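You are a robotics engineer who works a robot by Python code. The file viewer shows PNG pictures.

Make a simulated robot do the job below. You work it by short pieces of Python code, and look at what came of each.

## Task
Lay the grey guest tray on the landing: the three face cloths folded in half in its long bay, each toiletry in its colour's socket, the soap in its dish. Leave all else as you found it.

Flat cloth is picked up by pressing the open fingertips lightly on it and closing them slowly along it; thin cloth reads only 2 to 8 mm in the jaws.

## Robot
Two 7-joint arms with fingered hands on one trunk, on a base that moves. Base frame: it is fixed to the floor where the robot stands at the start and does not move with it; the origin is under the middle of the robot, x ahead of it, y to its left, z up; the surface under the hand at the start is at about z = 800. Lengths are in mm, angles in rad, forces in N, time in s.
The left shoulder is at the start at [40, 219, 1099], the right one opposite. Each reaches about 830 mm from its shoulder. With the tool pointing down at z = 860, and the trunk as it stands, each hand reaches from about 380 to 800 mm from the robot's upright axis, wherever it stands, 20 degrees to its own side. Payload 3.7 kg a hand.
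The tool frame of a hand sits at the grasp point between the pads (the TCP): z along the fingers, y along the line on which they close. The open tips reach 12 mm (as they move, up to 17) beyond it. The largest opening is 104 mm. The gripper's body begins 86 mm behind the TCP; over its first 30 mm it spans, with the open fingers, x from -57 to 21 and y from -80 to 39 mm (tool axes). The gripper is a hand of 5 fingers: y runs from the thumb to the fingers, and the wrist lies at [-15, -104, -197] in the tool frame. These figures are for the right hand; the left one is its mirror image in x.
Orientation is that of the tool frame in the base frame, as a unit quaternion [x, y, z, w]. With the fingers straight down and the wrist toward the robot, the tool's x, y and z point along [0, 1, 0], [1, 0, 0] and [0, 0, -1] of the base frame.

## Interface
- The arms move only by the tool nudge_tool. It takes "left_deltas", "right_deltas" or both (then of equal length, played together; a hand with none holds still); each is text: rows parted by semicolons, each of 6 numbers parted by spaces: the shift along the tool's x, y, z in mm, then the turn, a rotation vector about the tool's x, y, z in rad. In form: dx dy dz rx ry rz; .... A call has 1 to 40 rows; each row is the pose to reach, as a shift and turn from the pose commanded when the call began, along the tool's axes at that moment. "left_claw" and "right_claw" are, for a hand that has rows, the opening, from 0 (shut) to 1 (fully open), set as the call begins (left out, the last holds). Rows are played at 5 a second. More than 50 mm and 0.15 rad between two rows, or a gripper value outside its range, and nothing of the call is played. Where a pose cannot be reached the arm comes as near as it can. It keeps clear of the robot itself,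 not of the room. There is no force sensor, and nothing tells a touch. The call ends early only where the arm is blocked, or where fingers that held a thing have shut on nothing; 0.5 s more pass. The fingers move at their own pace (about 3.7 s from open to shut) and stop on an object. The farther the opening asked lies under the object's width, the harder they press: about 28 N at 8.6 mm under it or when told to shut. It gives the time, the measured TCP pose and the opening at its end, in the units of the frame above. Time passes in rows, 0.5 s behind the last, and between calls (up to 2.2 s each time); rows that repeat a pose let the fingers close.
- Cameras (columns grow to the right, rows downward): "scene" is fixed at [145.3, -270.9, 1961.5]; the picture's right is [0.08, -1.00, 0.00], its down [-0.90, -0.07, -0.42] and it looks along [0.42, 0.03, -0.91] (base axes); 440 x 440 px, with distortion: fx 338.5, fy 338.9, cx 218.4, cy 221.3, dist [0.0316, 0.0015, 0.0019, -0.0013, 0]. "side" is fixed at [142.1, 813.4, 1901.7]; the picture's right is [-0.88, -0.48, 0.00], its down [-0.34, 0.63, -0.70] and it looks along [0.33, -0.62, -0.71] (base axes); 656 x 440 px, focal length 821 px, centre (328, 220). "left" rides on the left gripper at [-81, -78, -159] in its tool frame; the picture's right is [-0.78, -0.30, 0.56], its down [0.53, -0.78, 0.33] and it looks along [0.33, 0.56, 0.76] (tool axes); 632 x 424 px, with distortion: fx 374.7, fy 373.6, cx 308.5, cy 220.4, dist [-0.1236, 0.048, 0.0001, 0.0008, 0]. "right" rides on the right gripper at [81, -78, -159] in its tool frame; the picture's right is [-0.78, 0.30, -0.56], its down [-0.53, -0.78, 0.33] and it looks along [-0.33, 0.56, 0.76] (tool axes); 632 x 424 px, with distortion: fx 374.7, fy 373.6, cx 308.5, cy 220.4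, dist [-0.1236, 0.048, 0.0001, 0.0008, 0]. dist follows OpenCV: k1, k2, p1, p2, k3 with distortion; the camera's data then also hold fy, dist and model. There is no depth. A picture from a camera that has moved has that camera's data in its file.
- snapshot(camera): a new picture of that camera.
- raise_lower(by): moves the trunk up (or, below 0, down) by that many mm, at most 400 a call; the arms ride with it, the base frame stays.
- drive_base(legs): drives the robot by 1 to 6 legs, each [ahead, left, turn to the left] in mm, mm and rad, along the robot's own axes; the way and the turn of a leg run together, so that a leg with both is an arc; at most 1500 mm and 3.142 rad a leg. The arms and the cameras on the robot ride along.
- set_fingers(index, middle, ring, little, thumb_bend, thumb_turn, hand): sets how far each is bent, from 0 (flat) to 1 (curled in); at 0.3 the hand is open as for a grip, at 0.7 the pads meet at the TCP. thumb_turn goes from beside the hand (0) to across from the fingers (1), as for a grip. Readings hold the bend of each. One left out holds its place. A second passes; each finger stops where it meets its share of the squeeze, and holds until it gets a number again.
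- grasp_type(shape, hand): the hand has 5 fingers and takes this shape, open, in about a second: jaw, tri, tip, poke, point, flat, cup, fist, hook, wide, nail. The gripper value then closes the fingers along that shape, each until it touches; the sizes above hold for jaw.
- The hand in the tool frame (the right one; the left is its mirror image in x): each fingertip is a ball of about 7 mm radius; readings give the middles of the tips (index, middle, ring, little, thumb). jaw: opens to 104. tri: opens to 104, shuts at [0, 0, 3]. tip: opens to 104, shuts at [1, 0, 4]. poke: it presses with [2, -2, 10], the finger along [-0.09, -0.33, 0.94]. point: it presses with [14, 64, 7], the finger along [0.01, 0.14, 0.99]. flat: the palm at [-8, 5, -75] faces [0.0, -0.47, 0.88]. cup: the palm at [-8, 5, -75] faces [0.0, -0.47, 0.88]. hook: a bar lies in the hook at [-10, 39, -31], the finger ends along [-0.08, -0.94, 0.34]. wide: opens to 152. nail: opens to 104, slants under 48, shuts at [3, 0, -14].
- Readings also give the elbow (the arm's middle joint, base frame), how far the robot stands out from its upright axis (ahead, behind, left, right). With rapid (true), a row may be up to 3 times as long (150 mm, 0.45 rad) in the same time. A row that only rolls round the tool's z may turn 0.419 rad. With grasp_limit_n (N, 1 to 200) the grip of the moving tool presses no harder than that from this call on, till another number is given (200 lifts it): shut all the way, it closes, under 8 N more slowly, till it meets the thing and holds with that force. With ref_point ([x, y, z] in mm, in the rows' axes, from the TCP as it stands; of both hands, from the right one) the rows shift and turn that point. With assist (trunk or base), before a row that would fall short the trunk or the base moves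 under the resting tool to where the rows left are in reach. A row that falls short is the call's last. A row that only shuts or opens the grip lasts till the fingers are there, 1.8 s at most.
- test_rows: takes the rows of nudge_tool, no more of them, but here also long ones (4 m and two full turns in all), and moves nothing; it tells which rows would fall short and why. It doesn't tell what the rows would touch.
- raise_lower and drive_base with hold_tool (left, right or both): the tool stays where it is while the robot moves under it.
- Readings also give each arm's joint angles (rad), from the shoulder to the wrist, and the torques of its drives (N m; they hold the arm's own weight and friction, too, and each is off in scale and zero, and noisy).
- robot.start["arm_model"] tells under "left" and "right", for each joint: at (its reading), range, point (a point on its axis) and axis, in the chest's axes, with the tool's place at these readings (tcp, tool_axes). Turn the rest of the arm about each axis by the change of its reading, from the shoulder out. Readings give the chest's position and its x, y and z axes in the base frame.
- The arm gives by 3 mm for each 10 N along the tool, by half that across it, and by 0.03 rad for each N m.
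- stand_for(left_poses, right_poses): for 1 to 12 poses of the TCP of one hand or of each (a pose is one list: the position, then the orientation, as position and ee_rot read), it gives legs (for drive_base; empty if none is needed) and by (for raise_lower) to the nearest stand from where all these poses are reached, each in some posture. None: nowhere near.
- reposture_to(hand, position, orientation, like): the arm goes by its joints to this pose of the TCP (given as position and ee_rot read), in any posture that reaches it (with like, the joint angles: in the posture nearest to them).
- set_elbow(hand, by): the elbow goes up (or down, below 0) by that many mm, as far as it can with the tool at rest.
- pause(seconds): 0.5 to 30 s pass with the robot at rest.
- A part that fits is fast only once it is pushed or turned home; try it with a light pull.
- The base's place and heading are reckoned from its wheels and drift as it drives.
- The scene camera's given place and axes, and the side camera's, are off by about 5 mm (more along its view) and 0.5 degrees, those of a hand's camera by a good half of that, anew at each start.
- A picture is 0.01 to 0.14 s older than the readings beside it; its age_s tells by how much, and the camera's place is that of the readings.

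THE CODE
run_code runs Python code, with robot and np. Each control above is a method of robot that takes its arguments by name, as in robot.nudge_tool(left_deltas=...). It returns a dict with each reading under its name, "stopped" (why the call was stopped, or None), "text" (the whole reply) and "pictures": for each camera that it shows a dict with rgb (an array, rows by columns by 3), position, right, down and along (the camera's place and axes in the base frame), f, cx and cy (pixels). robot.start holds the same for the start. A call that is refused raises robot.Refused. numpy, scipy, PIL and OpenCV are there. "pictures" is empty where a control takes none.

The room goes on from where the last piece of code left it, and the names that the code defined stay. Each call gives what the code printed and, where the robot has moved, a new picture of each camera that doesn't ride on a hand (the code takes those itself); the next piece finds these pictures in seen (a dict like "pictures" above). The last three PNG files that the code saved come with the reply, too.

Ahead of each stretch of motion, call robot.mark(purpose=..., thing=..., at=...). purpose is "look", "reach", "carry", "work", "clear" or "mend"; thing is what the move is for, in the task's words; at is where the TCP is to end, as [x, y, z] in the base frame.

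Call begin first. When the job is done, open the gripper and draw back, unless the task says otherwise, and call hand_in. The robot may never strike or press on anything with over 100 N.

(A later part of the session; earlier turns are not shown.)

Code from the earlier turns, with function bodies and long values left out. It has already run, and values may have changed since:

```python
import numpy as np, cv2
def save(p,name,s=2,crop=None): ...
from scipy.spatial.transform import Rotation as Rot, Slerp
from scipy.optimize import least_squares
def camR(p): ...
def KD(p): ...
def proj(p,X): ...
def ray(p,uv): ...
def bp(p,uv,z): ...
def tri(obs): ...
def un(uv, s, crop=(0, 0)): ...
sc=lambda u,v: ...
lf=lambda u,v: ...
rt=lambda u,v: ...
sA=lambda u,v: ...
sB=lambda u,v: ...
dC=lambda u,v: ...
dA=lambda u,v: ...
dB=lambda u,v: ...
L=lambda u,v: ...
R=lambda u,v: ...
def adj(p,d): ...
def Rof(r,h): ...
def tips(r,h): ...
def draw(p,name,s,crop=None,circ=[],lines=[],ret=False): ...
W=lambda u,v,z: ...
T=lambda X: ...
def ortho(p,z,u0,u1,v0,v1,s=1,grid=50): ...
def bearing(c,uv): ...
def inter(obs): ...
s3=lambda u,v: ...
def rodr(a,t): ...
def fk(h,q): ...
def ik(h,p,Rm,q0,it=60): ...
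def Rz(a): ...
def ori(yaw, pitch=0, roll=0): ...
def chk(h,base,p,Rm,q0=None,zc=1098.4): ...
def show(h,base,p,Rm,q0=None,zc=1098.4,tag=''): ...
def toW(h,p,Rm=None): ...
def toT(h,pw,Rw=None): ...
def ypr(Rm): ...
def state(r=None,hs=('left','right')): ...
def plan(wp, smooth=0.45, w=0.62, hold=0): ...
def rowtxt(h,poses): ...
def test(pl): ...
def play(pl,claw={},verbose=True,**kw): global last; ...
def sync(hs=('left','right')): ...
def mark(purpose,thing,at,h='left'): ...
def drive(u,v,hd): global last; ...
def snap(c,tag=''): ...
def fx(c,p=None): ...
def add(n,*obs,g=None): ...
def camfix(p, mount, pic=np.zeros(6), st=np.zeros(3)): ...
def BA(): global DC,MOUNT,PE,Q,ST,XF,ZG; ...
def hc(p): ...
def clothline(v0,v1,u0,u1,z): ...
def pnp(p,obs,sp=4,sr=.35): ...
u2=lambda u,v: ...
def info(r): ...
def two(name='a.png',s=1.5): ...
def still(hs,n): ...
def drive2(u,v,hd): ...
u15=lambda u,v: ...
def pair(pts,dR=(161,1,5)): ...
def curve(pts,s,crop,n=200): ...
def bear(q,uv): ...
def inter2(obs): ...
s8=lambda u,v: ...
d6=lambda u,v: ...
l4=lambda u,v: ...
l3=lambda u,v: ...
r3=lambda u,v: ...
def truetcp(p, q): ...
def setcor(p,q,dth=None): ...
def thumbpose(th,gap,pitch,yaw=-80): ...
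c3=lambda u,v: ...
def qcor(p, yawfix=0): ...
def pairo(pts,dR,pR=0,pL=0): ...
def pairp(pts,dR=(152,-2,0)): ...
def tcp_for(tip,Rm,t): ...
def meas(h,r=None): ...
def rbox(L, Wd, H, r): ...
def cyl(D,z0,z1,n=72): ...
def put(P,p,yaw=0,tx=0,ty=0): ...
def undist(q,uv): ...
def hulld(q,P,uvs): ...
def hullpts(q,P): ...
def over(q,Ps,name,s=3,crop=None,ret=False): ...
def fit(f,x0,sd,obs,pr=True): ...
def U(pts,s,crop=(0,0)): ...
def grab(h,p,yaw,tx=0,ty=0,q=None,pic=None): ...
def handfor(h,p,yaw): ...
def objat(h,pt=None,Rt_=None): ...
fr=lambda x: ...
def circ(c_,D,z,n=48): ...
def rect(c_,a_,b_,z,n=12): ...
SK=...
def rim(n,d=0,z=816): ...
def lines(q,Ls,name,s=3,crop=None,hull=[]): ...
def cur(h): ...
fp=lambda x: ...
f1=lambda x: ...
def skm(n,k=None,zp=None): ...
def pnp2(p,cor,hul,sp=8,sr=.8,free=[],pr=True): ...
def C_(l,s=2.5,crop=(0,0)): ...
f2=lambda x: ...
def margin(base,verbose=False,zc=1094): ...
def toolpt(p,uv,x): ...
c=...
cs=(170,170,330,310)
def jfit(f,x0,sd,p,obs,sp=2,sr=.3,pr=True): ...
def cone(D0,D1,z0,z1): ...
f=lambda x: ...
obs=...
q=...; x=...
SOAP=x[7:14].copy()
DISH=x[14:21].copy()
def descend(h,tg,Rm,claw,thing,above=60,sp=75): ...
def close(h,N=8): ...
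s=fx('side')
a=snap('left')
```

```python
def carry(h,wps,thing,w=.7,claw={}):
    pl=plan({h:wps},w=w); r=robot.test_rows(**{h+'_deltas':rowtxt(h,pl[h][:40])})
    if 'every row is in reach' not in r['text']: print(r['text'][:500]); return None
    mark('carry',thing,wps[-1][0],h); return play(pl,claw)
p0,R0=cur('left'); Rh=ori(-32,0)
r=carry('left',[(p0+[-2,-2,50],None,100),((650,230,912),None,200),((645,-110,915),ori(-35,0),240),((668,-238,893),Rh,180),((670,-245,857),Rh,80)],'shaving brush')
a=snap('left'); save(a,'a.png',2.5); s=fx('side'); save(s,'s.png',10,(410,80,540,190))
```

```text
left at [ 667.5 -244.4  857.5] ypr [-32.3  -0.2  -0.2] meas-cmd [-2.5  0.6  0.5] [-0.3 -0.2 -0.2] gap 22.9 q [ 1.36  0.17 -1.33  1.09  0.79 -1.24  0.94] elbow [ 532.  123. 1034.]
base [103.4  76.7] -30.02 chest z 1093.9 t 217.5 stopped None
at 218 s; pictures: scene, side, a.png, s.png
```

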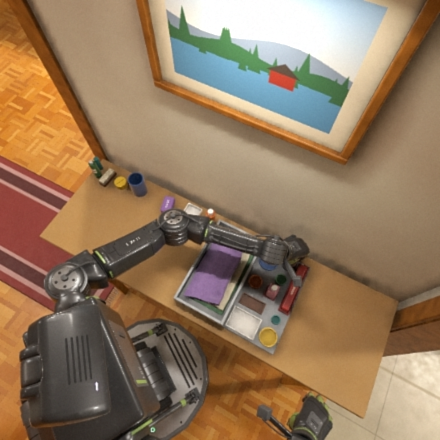

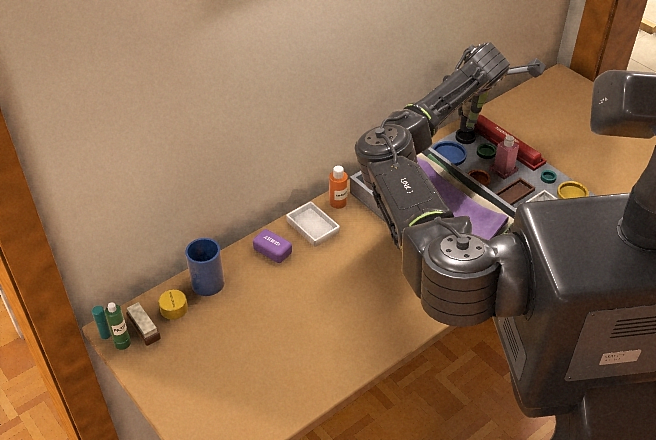

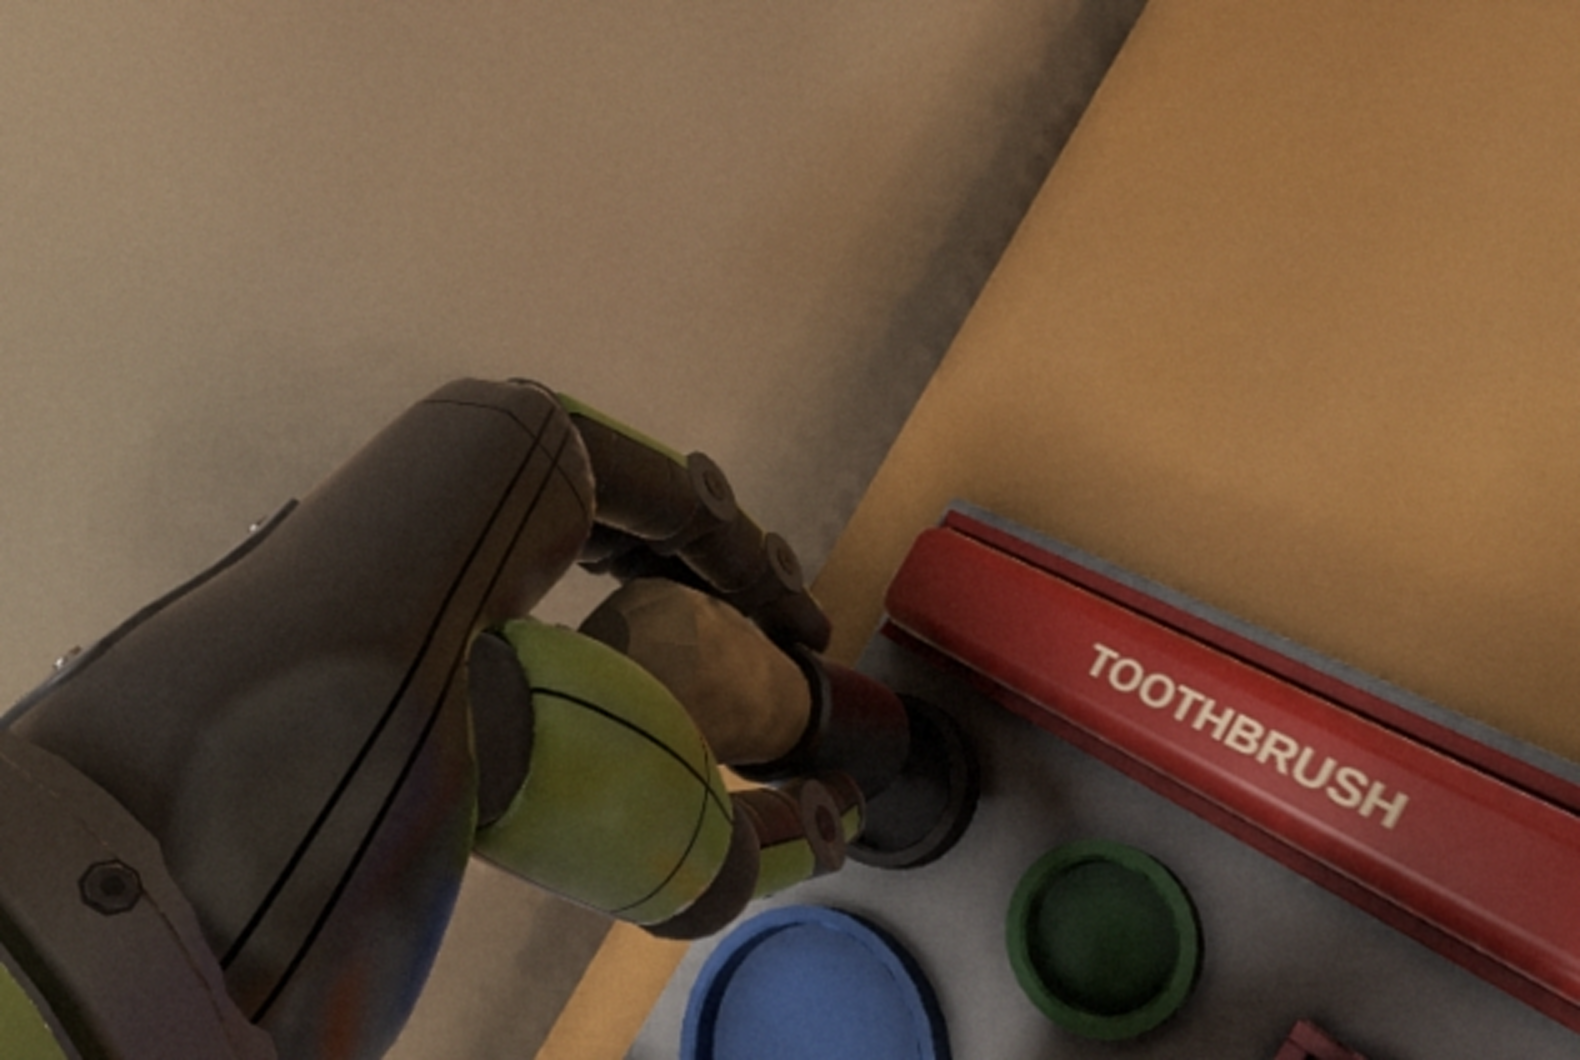

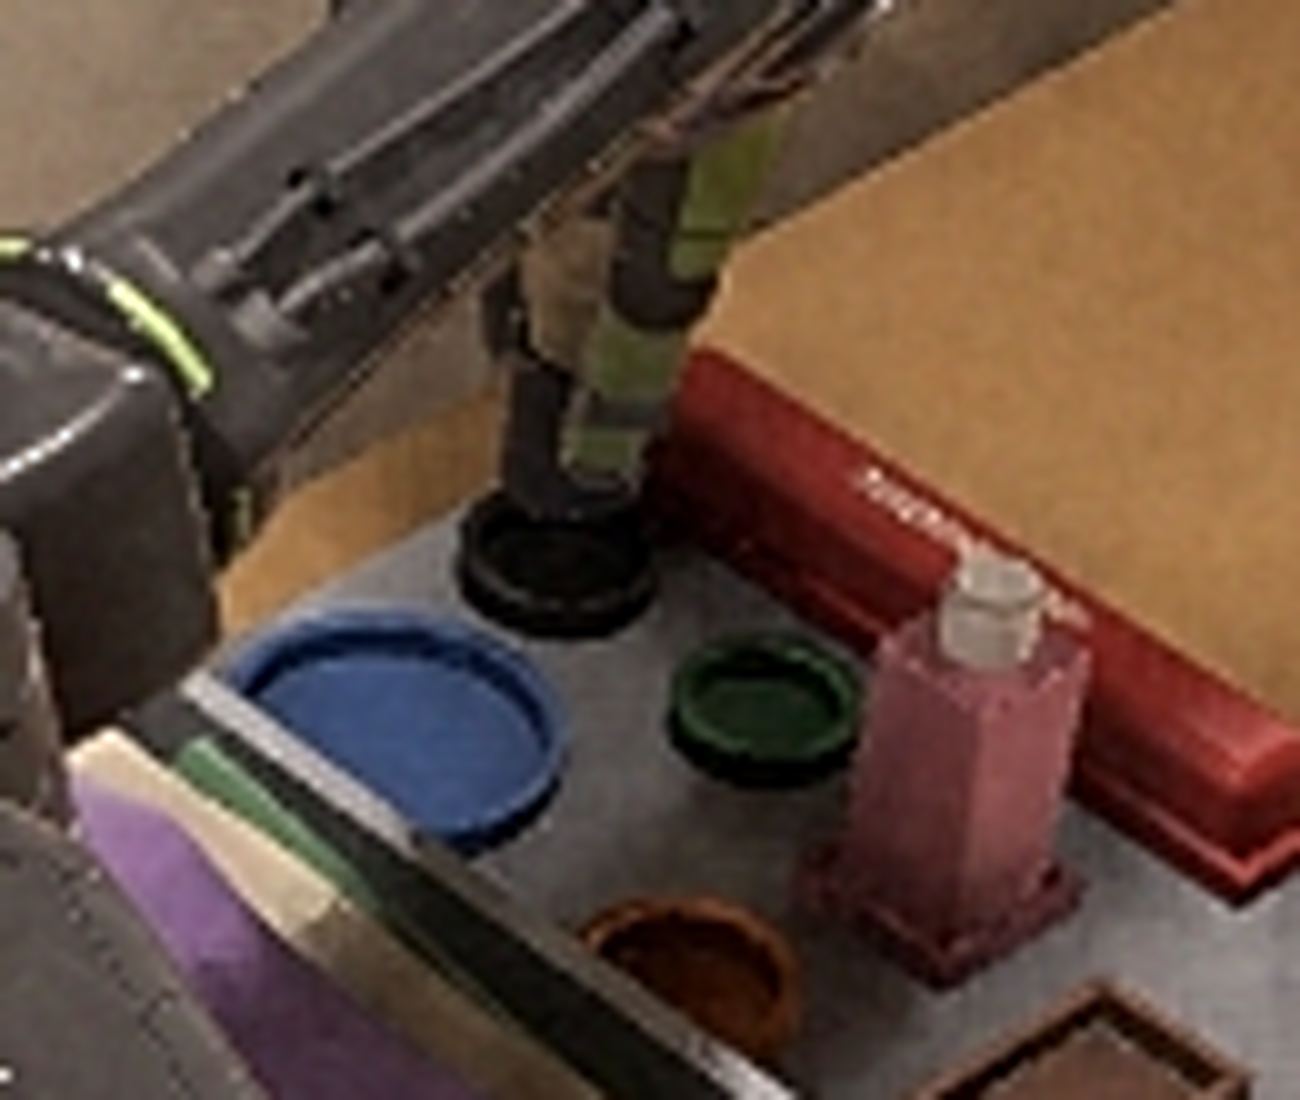

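```python
def bright(q,g=.6): 
    b_=dict(q); b_['rgb']=np.clip(255*(q['rgb']/255.)**g,0,255).astype(np.uint8); return b_
cor=C_([('srFR',(949,510)),('spFR',(1299,1019))])
hul={'green':U([(1100,840),(1170,868),(1203,940),(1175,1012),(1105,1040),(1035,1010),(1006,935),(1035,868)],2.5),'blue':U([(810,905),(880,930),(935,1000),(948,1050),(735,932),(690,1000),(680,1050)],2.5),'black':U([(925,701),(965,730),(980,775),(960,840),(900,869),(860,862)],2.5)}
q,K=pnp2(a,cor,hul,sp=20,sr=2)
o1=U([(820,655),(860,672),(893,690),(909,725),(900,770),(870,795),(770,783),(740,775)],2.5)
o2=U([(500,470),(508,400),(530,508),(575,520),(625,505)],10,(410,80))
fb=lambda x: put(cyl(29,0,34.4),x[:3],0,x[3],x[4])
zb=truetcp(a,q)[0][2]-29
xb=fit(fb,[670,-244,zb,0,0],[4,4,1,4,4],[(q,0,o1),(s,0,o2)])
lines(bright(q),[rim(n,d) for n in SK for d in (0,4)],'a.png',6,(260,180,540,424),[fb(xb)])
over(bright(s),[fb(xb)],'s.png',14,(445,100,495,150))
```

```text
true [ 673.9 -247.4  858.3] [-32.3   0.8  -0.7] true-meas [ 6.4 -3.   0.8] [ 0.1  1.  -0.5] res [ 0.   0.7 -0.1  1.3 -0.2  0.5 -0.6 -1.3  0.3  1.2 -0.1 -1.7  0.5 -0.8 -0.2 -0.1 -0.8 -0.3  0.4  0.1  0.5  0.3  0.6 -0.1  0. ] {}
fit [ 675.7 -250.   829.8   -2.4   -0.1] sd [0.6 0.3 0.8 0.9 2.5] res [ 0.1  0.  -0.1 -0.1  0.2 -0.3 -0.2  0.3 -0.2 -0.2 -0.1  0.1  0.1]
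at 218 s; pictures: a.png, s.png
```

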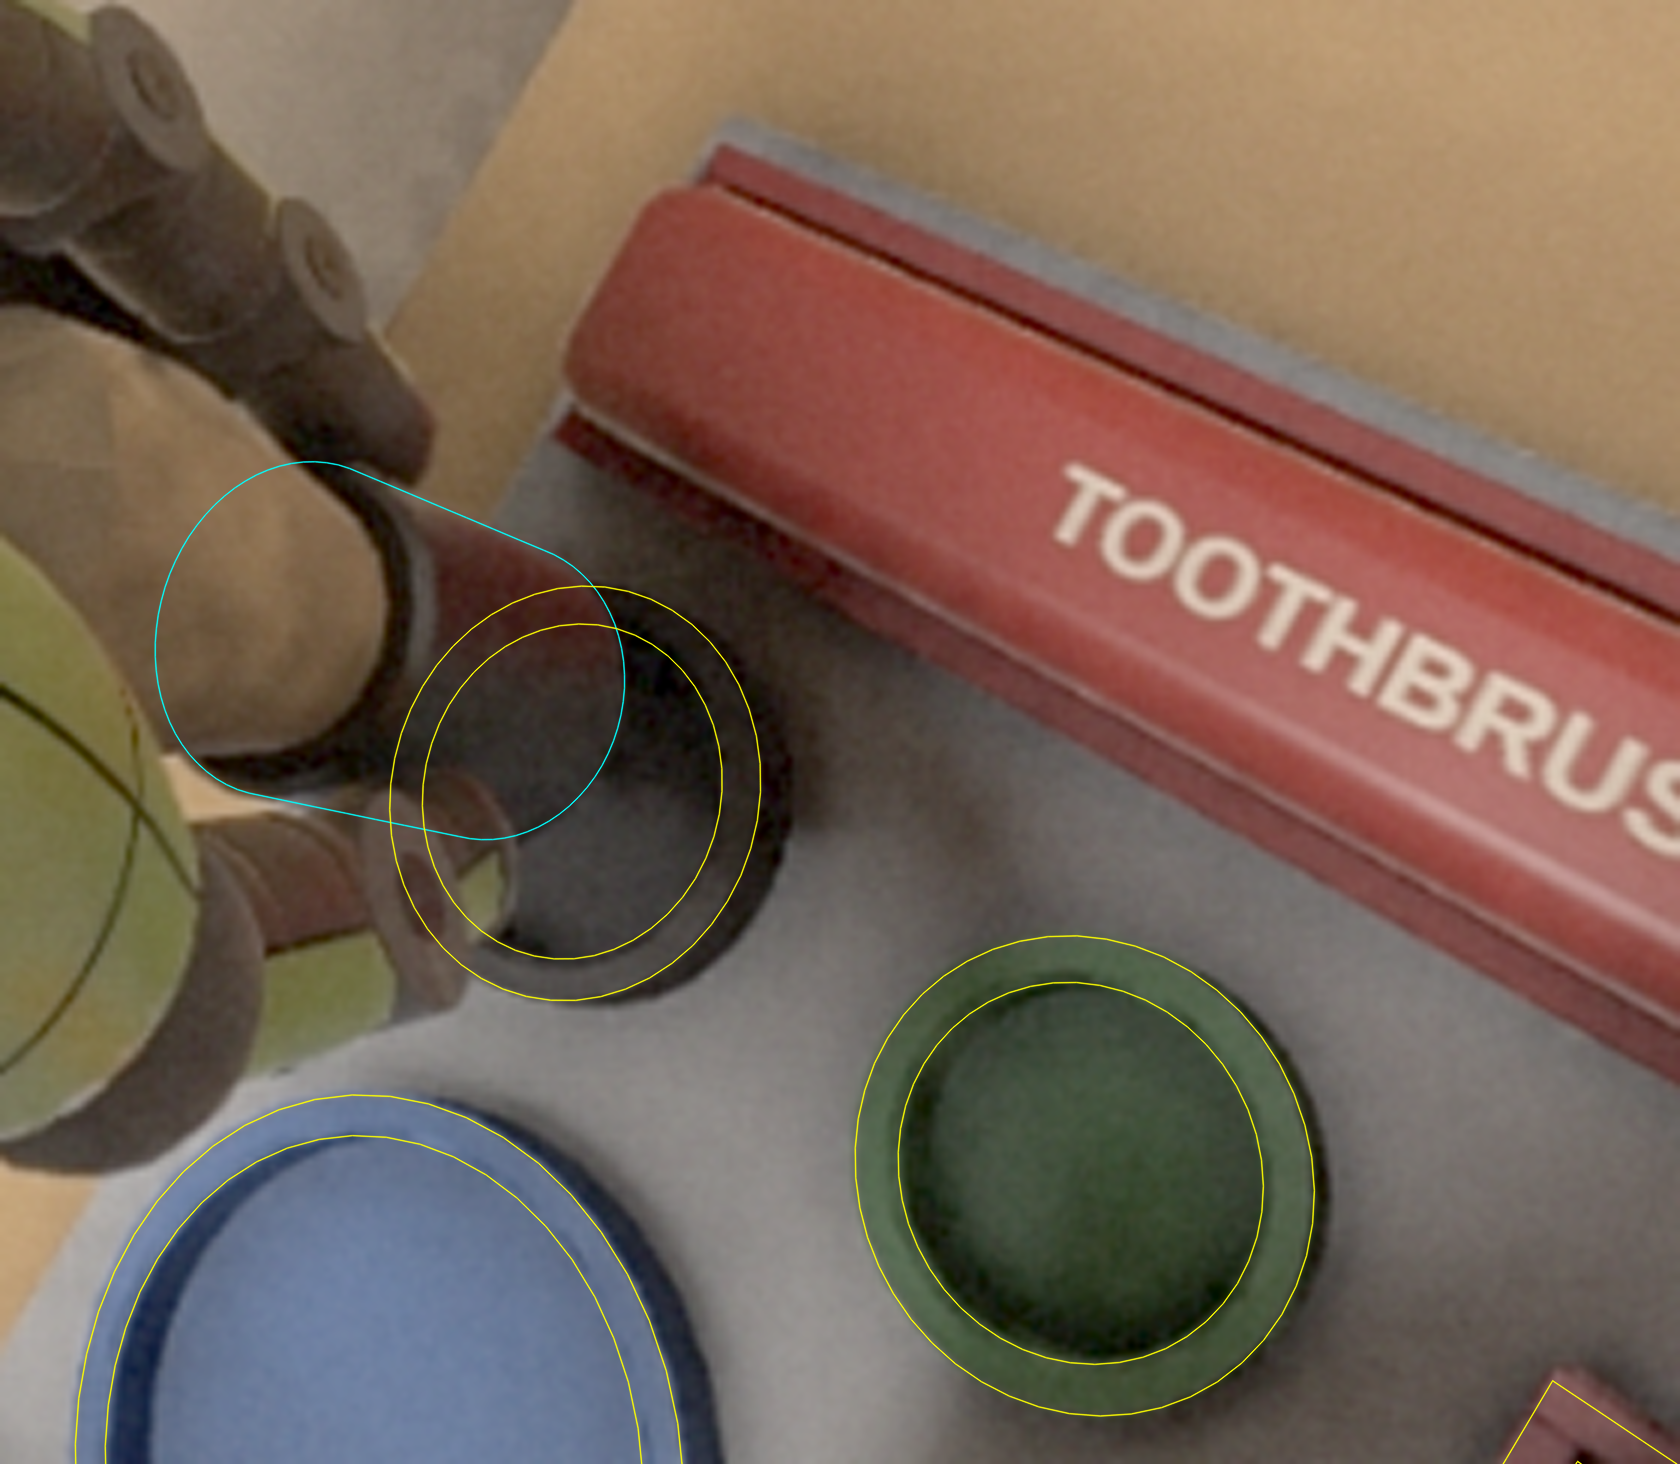

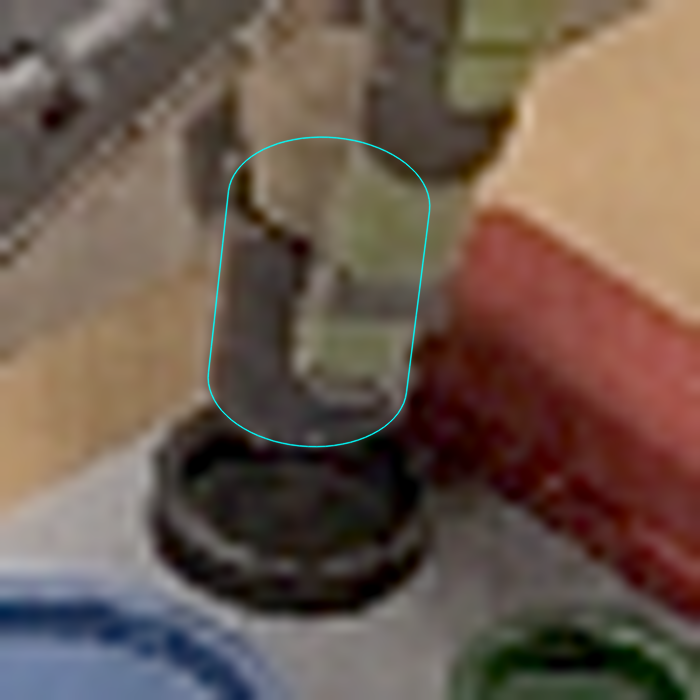

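```python
setcor(a,q,np.radians(1.25))
def lower(h,foot,tilt,target,thing,zf=809.5,dyaw=0,zal=820.):
    # foot: measured middle of the bottom; tilt (tx,ty) deg; rotate about the foot, align above the rim, then sink
    p0,R0=cur(h); pm,_=meas(h); A=Rot.from_rotvec(np.radians([-tilt[0],-tilt[1],dyaw])).as_matrix()
    arm=TRUE[h]-np.array(foot); base_=p0-arm+A@arm+np.r_[np.array(target[:2])-foot[:2],0]; R1=A@R0
    pl=plan({h:[(base_+[0,0,min(0,zal-foot[2])],R1,35),(base_+[0,0,zf-foot[2]],R1,25)]},smooth=.2)
    mark('carry',thing,base_+[0,0,zf-foot[2]],h); r=play(pl); print('foot z about',(foot[2]+meas(h)[0][2]-pm[2]-(A@arm-arm)[2]).round(1)); return r
TRUE={'left':truetcp(a,q)[0]}
lower('left',xb[:3],(-2,0),SK['black'],'shaving brush',zf=809)
a=snap('left'); save(bright(a),'a.png',6,(260,220,440,400)); s=fx('side'); save(bright(s),'s.png',14,(440,100,500,155))
```

```text
left true [ 673.9 -247.4  858.3] [-32.3   0.8  -0.7] told [ 681.2 -230.7  854. ] [-30.6  -0.2  -0.2] COR [ 2.01 13.95 -4.33  0.02]
left at [ 668.  -242.6  837.2] ypr [-31.8  -1.1   1.4] meas-cmd [-3.1  0.9  0.1] [-0.2 -0.  -0.3] gap 22.9 q [ 1.35  0.17 -1.38  1.09  0.79 -1.24  0.96] elbow [ 531.  124. 1028.]
base [103.4  76.7] -30.02 chest z 1092.8 t 219.0 stopped None
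foot z about 808.6
at 219 s; pictures: scene, side, a.png, s.png
```

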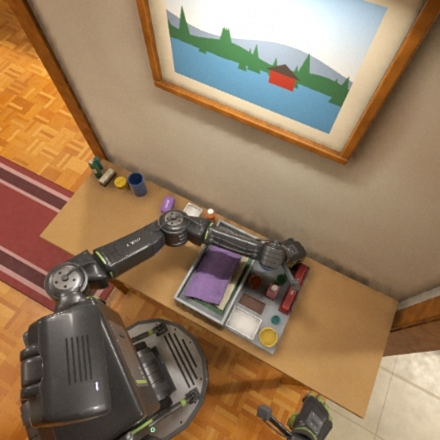

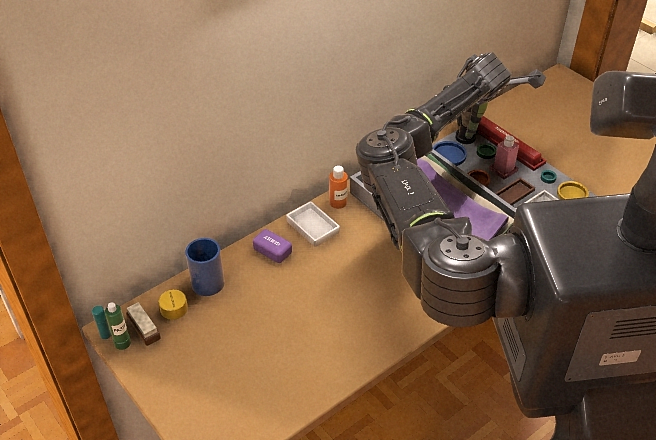

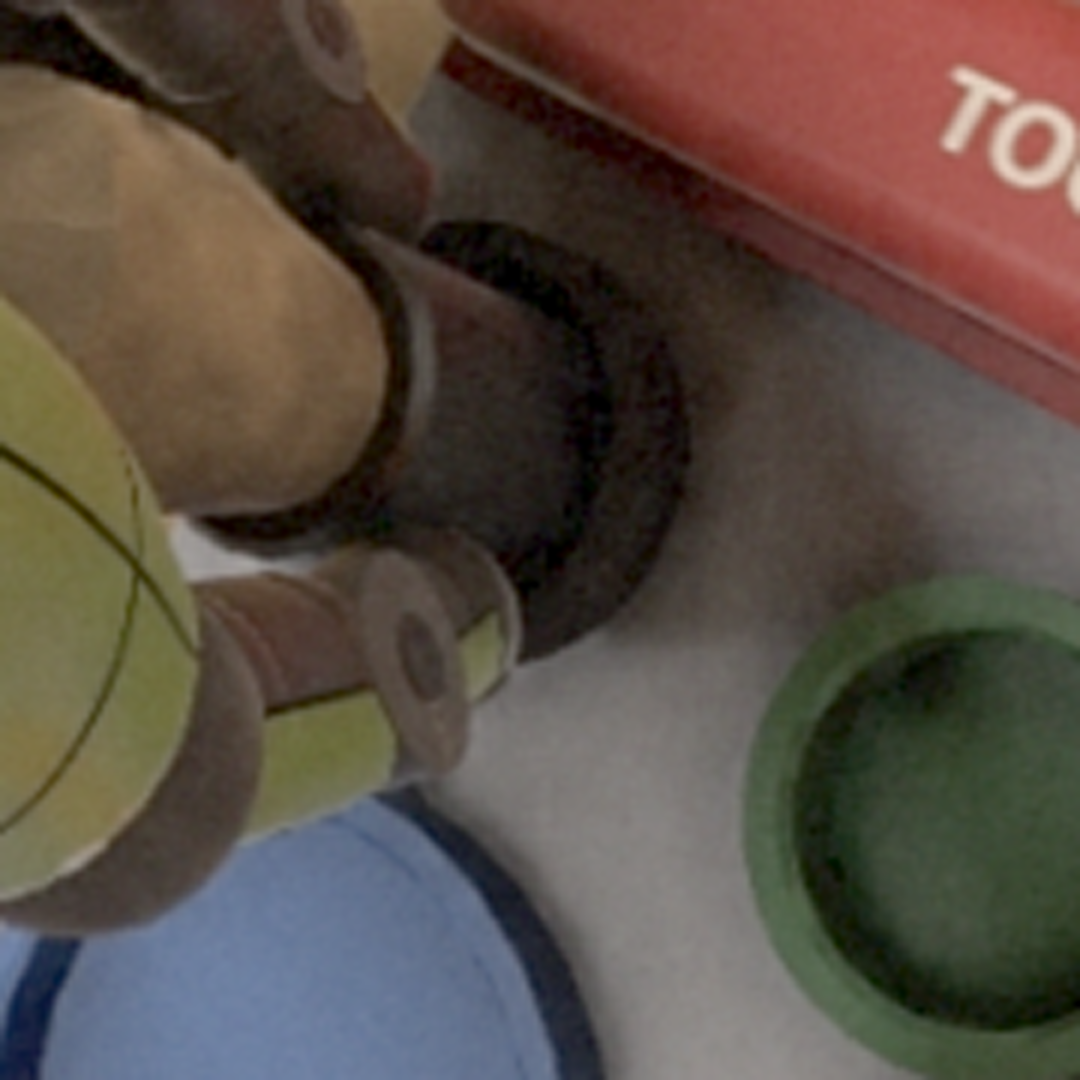

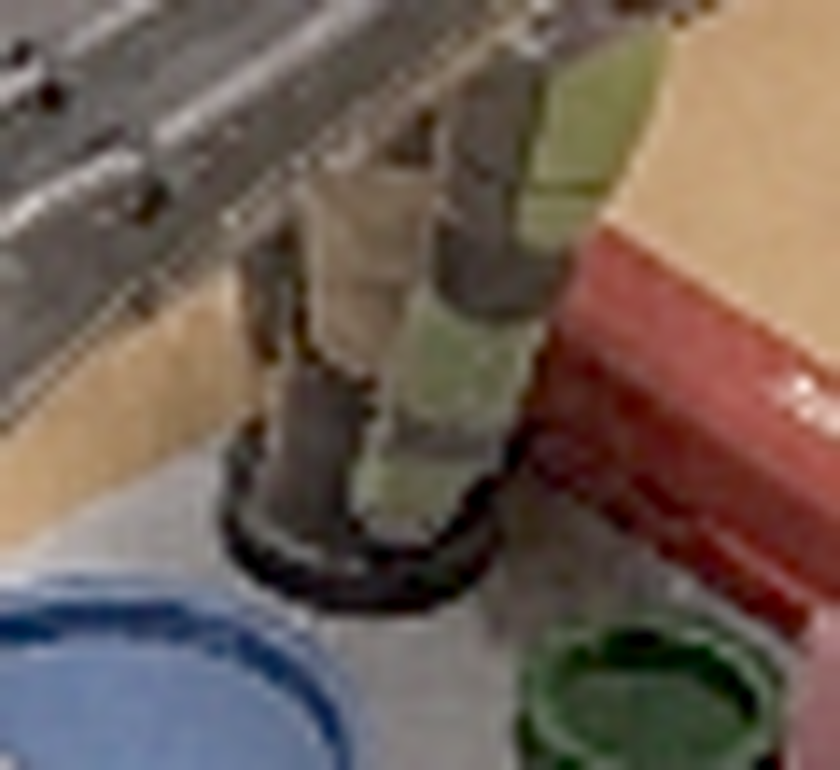

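```python
def leave(h,claw,up,thing,wps,nxt,claw2,nst=3):
    p0,R0=cur(h)
    p1=plan({h:[(p0+[0,0,up],None,110)]},smooth=.2)
    pl={h:still([h],nst)[h]+p1[h]}
    mark('clear',thing,p0+[0,0,up],h); play(pl,{h:claw},verbose=False)
    if not wps: return
    pl=plan({h:wps},w=.7); r=robot.test_rows(**{h+'_deltas':rowtxt(h,pl[h][:40])})
    if 'every row is in reach' not in r['text']: print(r['text'][:500]); return None
    mark('reach',nxt,wps[-1][0],h); return play(pl,{h:claw2})
leave('left',.45,68,'shaving brush',[((650,-130,930),None,200),((650,280,940),ori(-18,4),260),((673,380,912),ori(-15,4),150)],'blue cup',.72)
a=snap('left'); save(a,'a.png',2.5); s=fx('side'); save(s,'s.png',9,(430,90,560,190)); c=fx('scene'); save(c,'c.png',10,(80,140,200,230))
```

```text
Traceback (most recent call last):
  File "code127", line 10, in <module>
    leave('left',.45,68,'shaving brush',[((650,-130,930),None,200),((650,280,940),ori(-18,4),260),((673,380,912),ori(-15,4),150)],'blue cup',.72)
    ~~~~~^^^^^^^^^^^^^^^^^^^^^^^^^^^^^^^^^^^^^^^^^^^^^^^^^^^^^^^^^^^^^^^^^^^^^^^^^^^^^^^^^^^^^^^^^^^^^^^^^^^^^^^^^^^^^^^^^^^^^^^^^^^^^^^^^^^^^^^^
  File "code127", line 9, in leave
    mark('reach',nxt,wps[-1][0],h); return play(pl,{h:claw2})
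                                           ~~~~^^^^^^^^^^^^^^
  File "code11", line 57, in play
    r=robot.nudge_tool(**args,**kw); last=r
Refused: row 6 steps farther than a row can; nothing moved
at 222 s; pictures: scene, side
```

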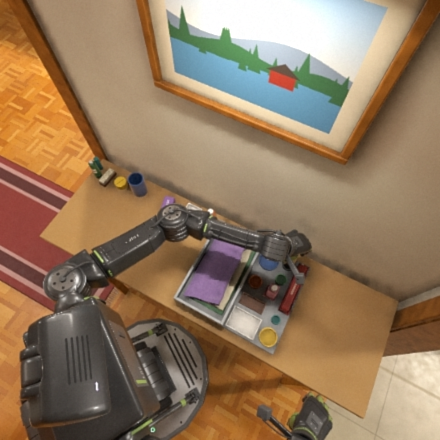

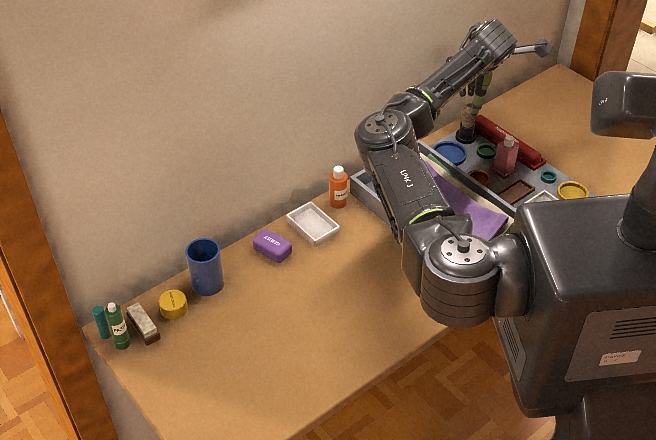

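```python
def reach(h,wps,nxt,claw2):
    pl=plan({h:wps},w=.7); r=robot.test_rows(**{h+'_deltas':rowtxt(h,pl[h][:40])})
    if 'every row is in reach' not in r['text']: print(r['text'][:500]); return None
    mark('reach',nxt,wps[-1][0],h); return play(pl,{h:claw2})
reach('left',[((650,-130,930),None,200),((650,280,940),ori(-18,4),240),((673,380,912),ori(-15,4),150)],'blue cup',.72)
a=snap('left'); save(a,'a.png',2.5); s=fx('side'); save(s,'s.png',9,(430,90,560,190)); c=fx('scene'); save(c,'c.png',10,(80,140,200,230))
```

```text
left at [672.7 380.5 911.2] ypr [-15.1   3.8  -0.3] meas-cmd [-0.3  0.5 -0.8] [-0.1 -0.2 -0.3] gap 74.2 q [ 1.27  2.03 -1.39  2.    1.42 -0.76  0.37] elbow [ 291.  560. 1134.]
base [103.4  76.7] -30.02 chest z 1093.6 t 226.6 stopped None
at 227 s; pictures: scene, side, a.png, s.png, c.png
```

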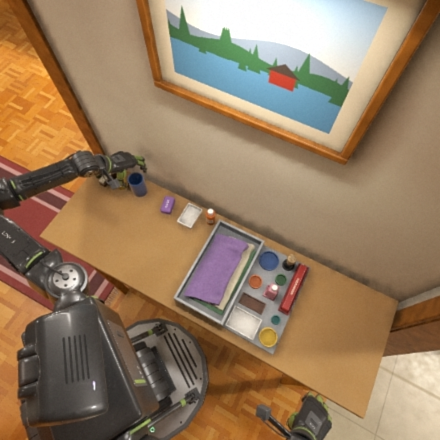

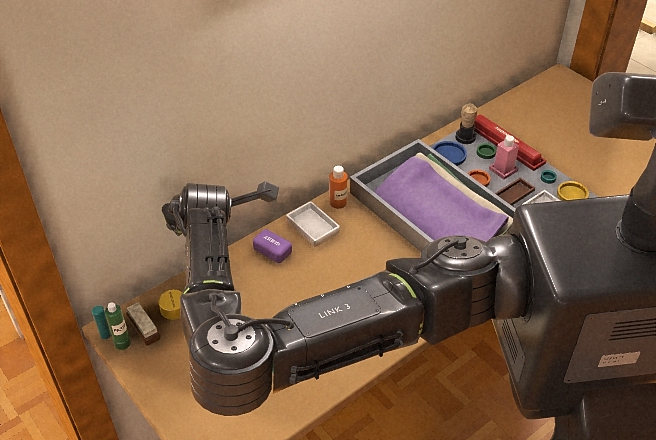

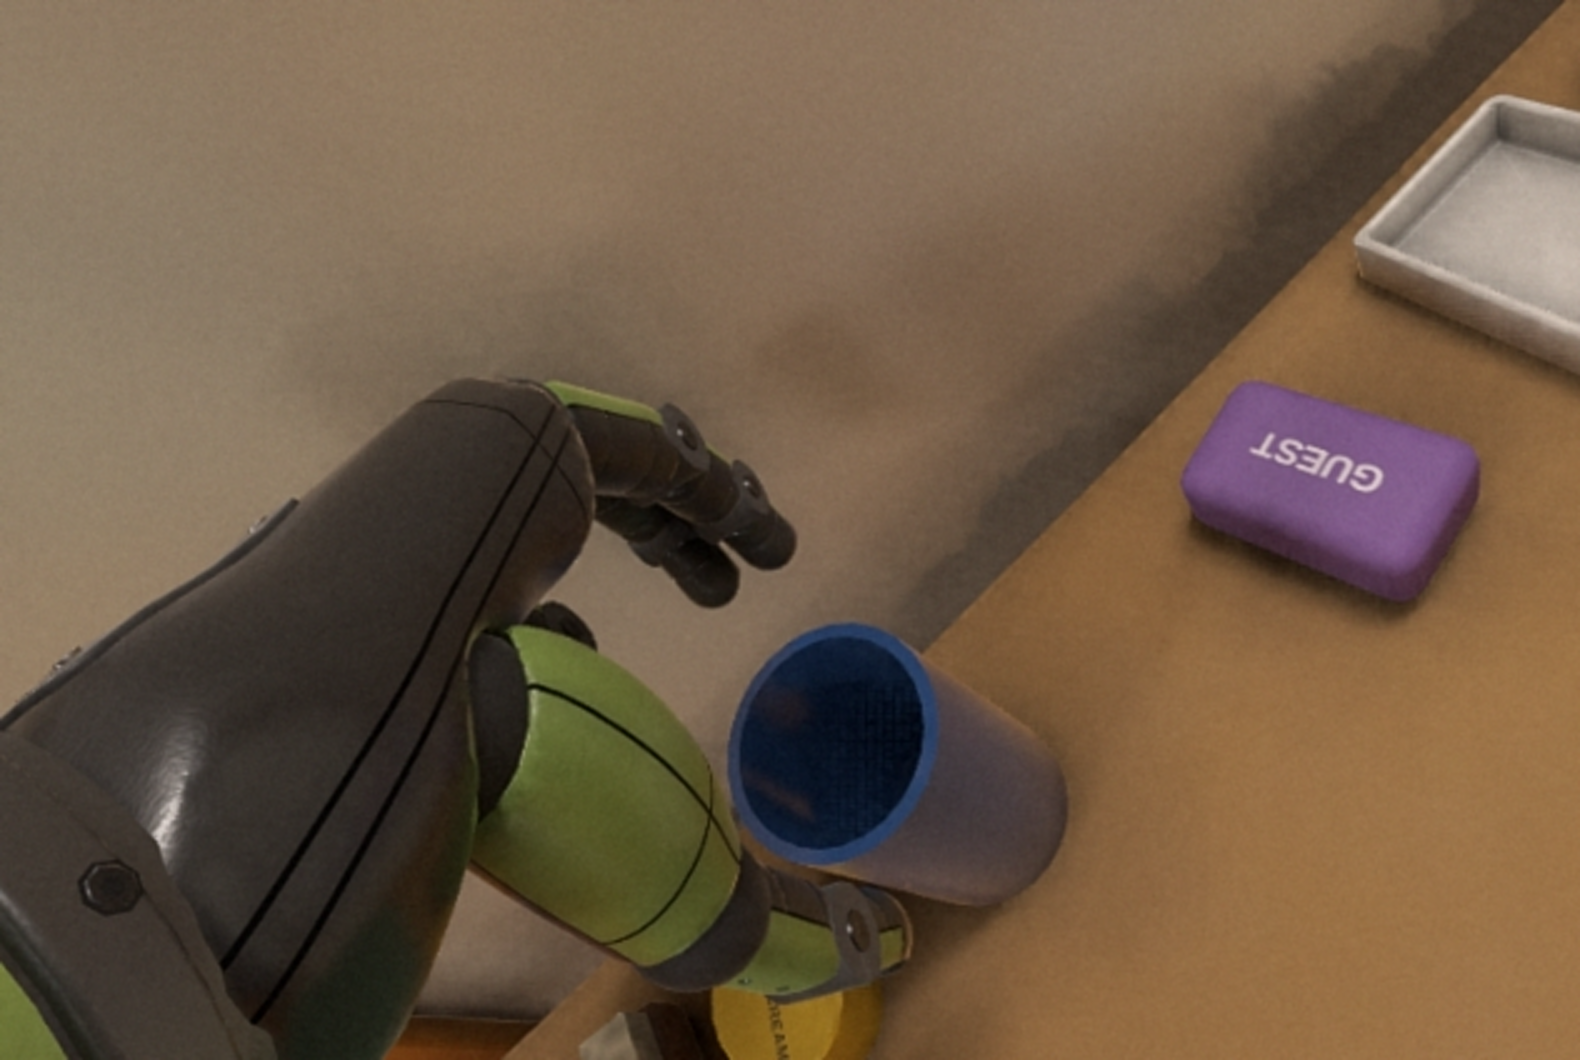

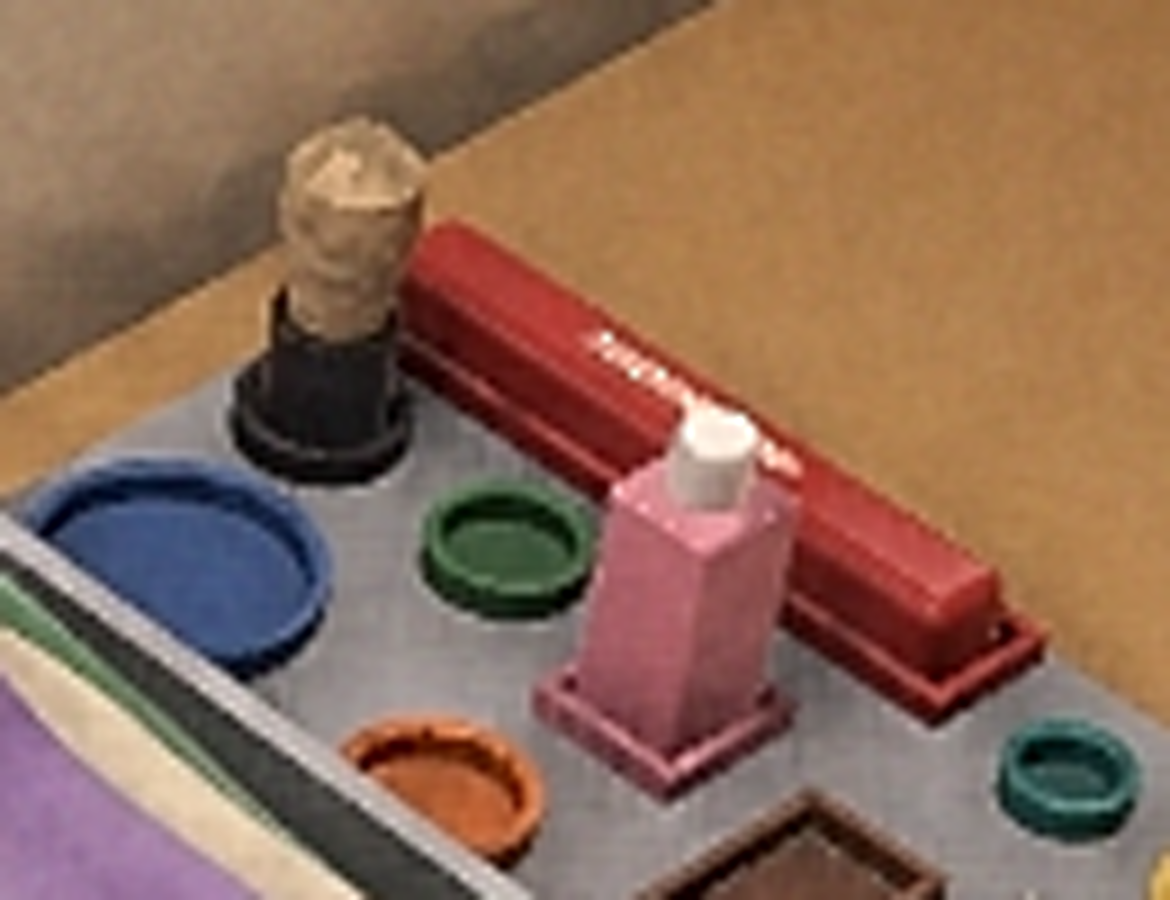

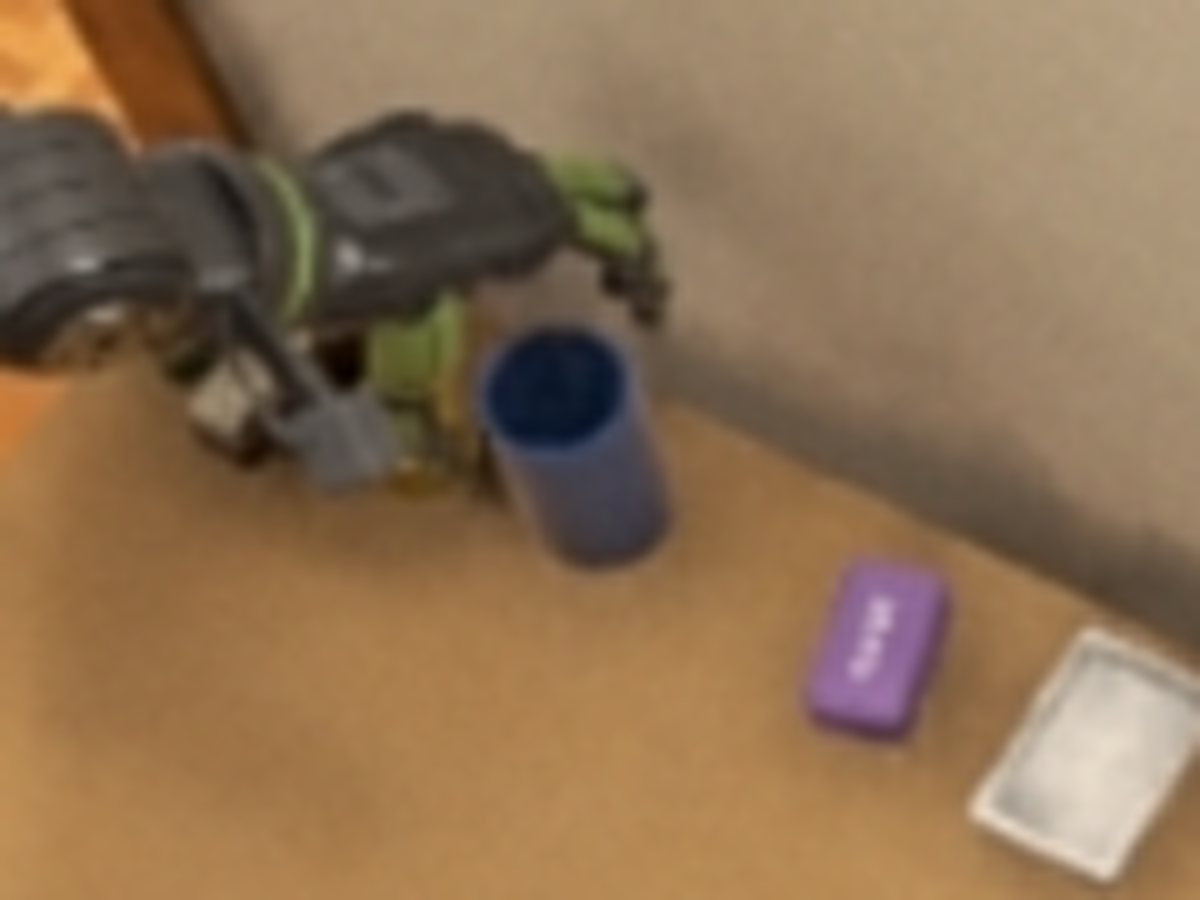

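```python
def soapm(x=None):
    x=SOAP if x is None else x; return put(rbox(x[3],x[4],x[5],x[6]),(x[0],x[1],799),x[2])
def dishm(x=None):
    x=DISH if x is None else x; return put(rbox(x[3],x[4],x[5],x[6]),(x[0],x[1],799),x[2])
f=lambda x:[put(cyl(x[2],0,x[3]),(x[0],x[1],799)),soapm(),dishm(),put(cyl(x[2],x[3],x[3]),(x[0],x[1],799))]
obs=[(None,0,U([(850,623),(790,643),(745,695),(728,765),(750,830),(800,860),(900,888),(975,906),(1030,885),(1067,805),(1048,748),(990,701),(900,638)],2.5)),
(None,3,U([(937,715),(915,795),(875,845),(925,670)],2.5)),
(None,1,U([(1250,381),(1350,409),(1465,444),(1480,485),(1445,555),(1405,601),(1300,565),(1195,517),(1183,480),(1210,430)],2.5)),
(None,2,U([(1500,96),(1560,107),(1430,163),(1355,243),(1362,278),(1470,327),(1560,365)],2.5)),
(c,0,U([(560,322),(482,390),(510,470),(550,545),(600,571),(672,515),(650,420),(620,345)],10,(80,140)))]
x,q,off=jfit(f,[680.7,383.6,58,82],[3,3,3,3],a,obs)
over(q,f(x),'a.png',3,(260,20,632,424)); CUP=x
```

```text
fit [679.9 384.6  57.7  85.4] 
true-meas [-0.   1.2 -1.1] [-0.3  0.4 -0.2] res [-0.  -0.4 -0.3  0.1  0.2 -0.5  0.3  1.   0.5 -0.  -0.4  0.1  0.7 -0.  -1.5 -0.   0.2  1.1  0.3 -0.2  0.2 -0.3 -0.4  0.  -0.1 -0.6  0.1 -0.3  0.8 -0.1  0.
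  0.4  0.6  0.   0.1 -0.9 -0.9 -1.1  0.1 -0.3 -0.   0.2]
at 227 s; pictures: a.png
```

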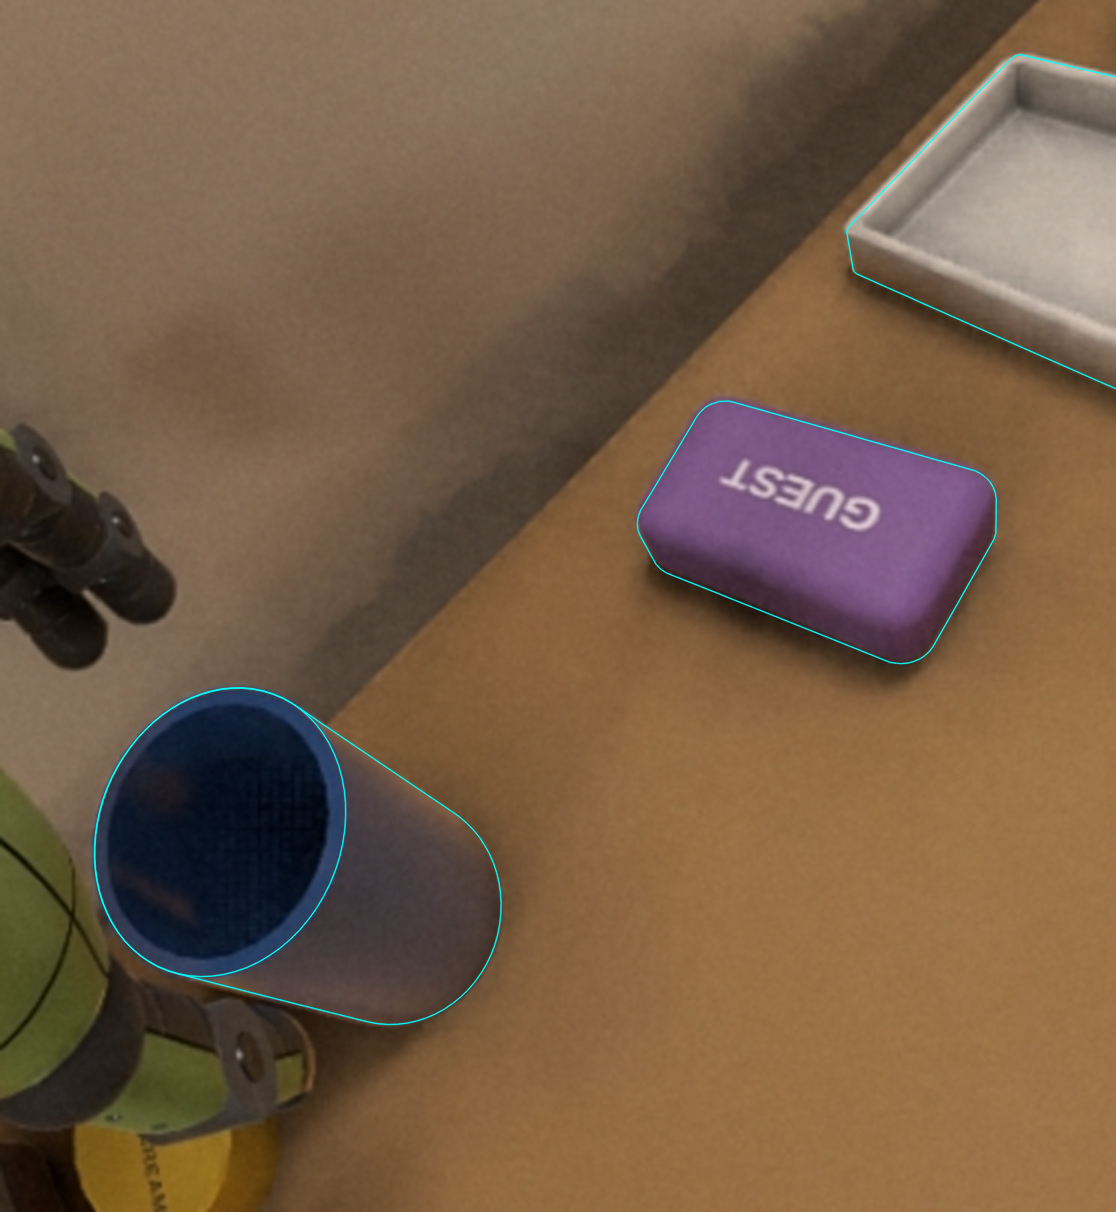

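```python
def comp(h,tg,off): return np.array(tg,float)-off-(meas(h)[0]-cur(h)[0])
tg=comp('left',(679.9,384.6,872),off); print(tg)
descend('left',tg,ori(-15,2.5),.70,'blue cup',above=30,sp=60)
r=close('left',8)
a=snap('left'); save(a,'a.png',2.5)
```

```text
[680.18 382.84 873.87]
left at [679.9 383.7 872.5] ypr [-15.1   2.6  -0.3] meas-cmd [-0.3  0.9 -1.3] [-0.1  0.1 -0.3] gap 73.5 q [ 1.23  1.98 -1.47  1.95  1.37 -0.66  0.39] elbow [ 307.  558. 1132.]
base [103.4  76.7] -30.02 chest z 1093.5 t 228.1 stopped None
left at [680.  383.7 872.3] ypr [-15.1   2.6  -0.3] meas-cmd [-0.2  0.8 -1.5] [-0.1  0.1 -0.3] gap 49.9 q [ 1.23  1.98 -1.47  1.95  1.37 -0.66  0.39] elbow [ 307.  558. 1132.]
base [103.4  76.7] -30.02 chest z 1093.5 t 229.8 stopped None
[[-9.1, 29.7, 4.4], [8.8, 30.3, 3.6], [24.9, -7.2, -60.5], [35.9, -7.9, -66.0], [-0.1, -36.0, 2.9]]
at 230 s; pictures: scene, side, a.png
```

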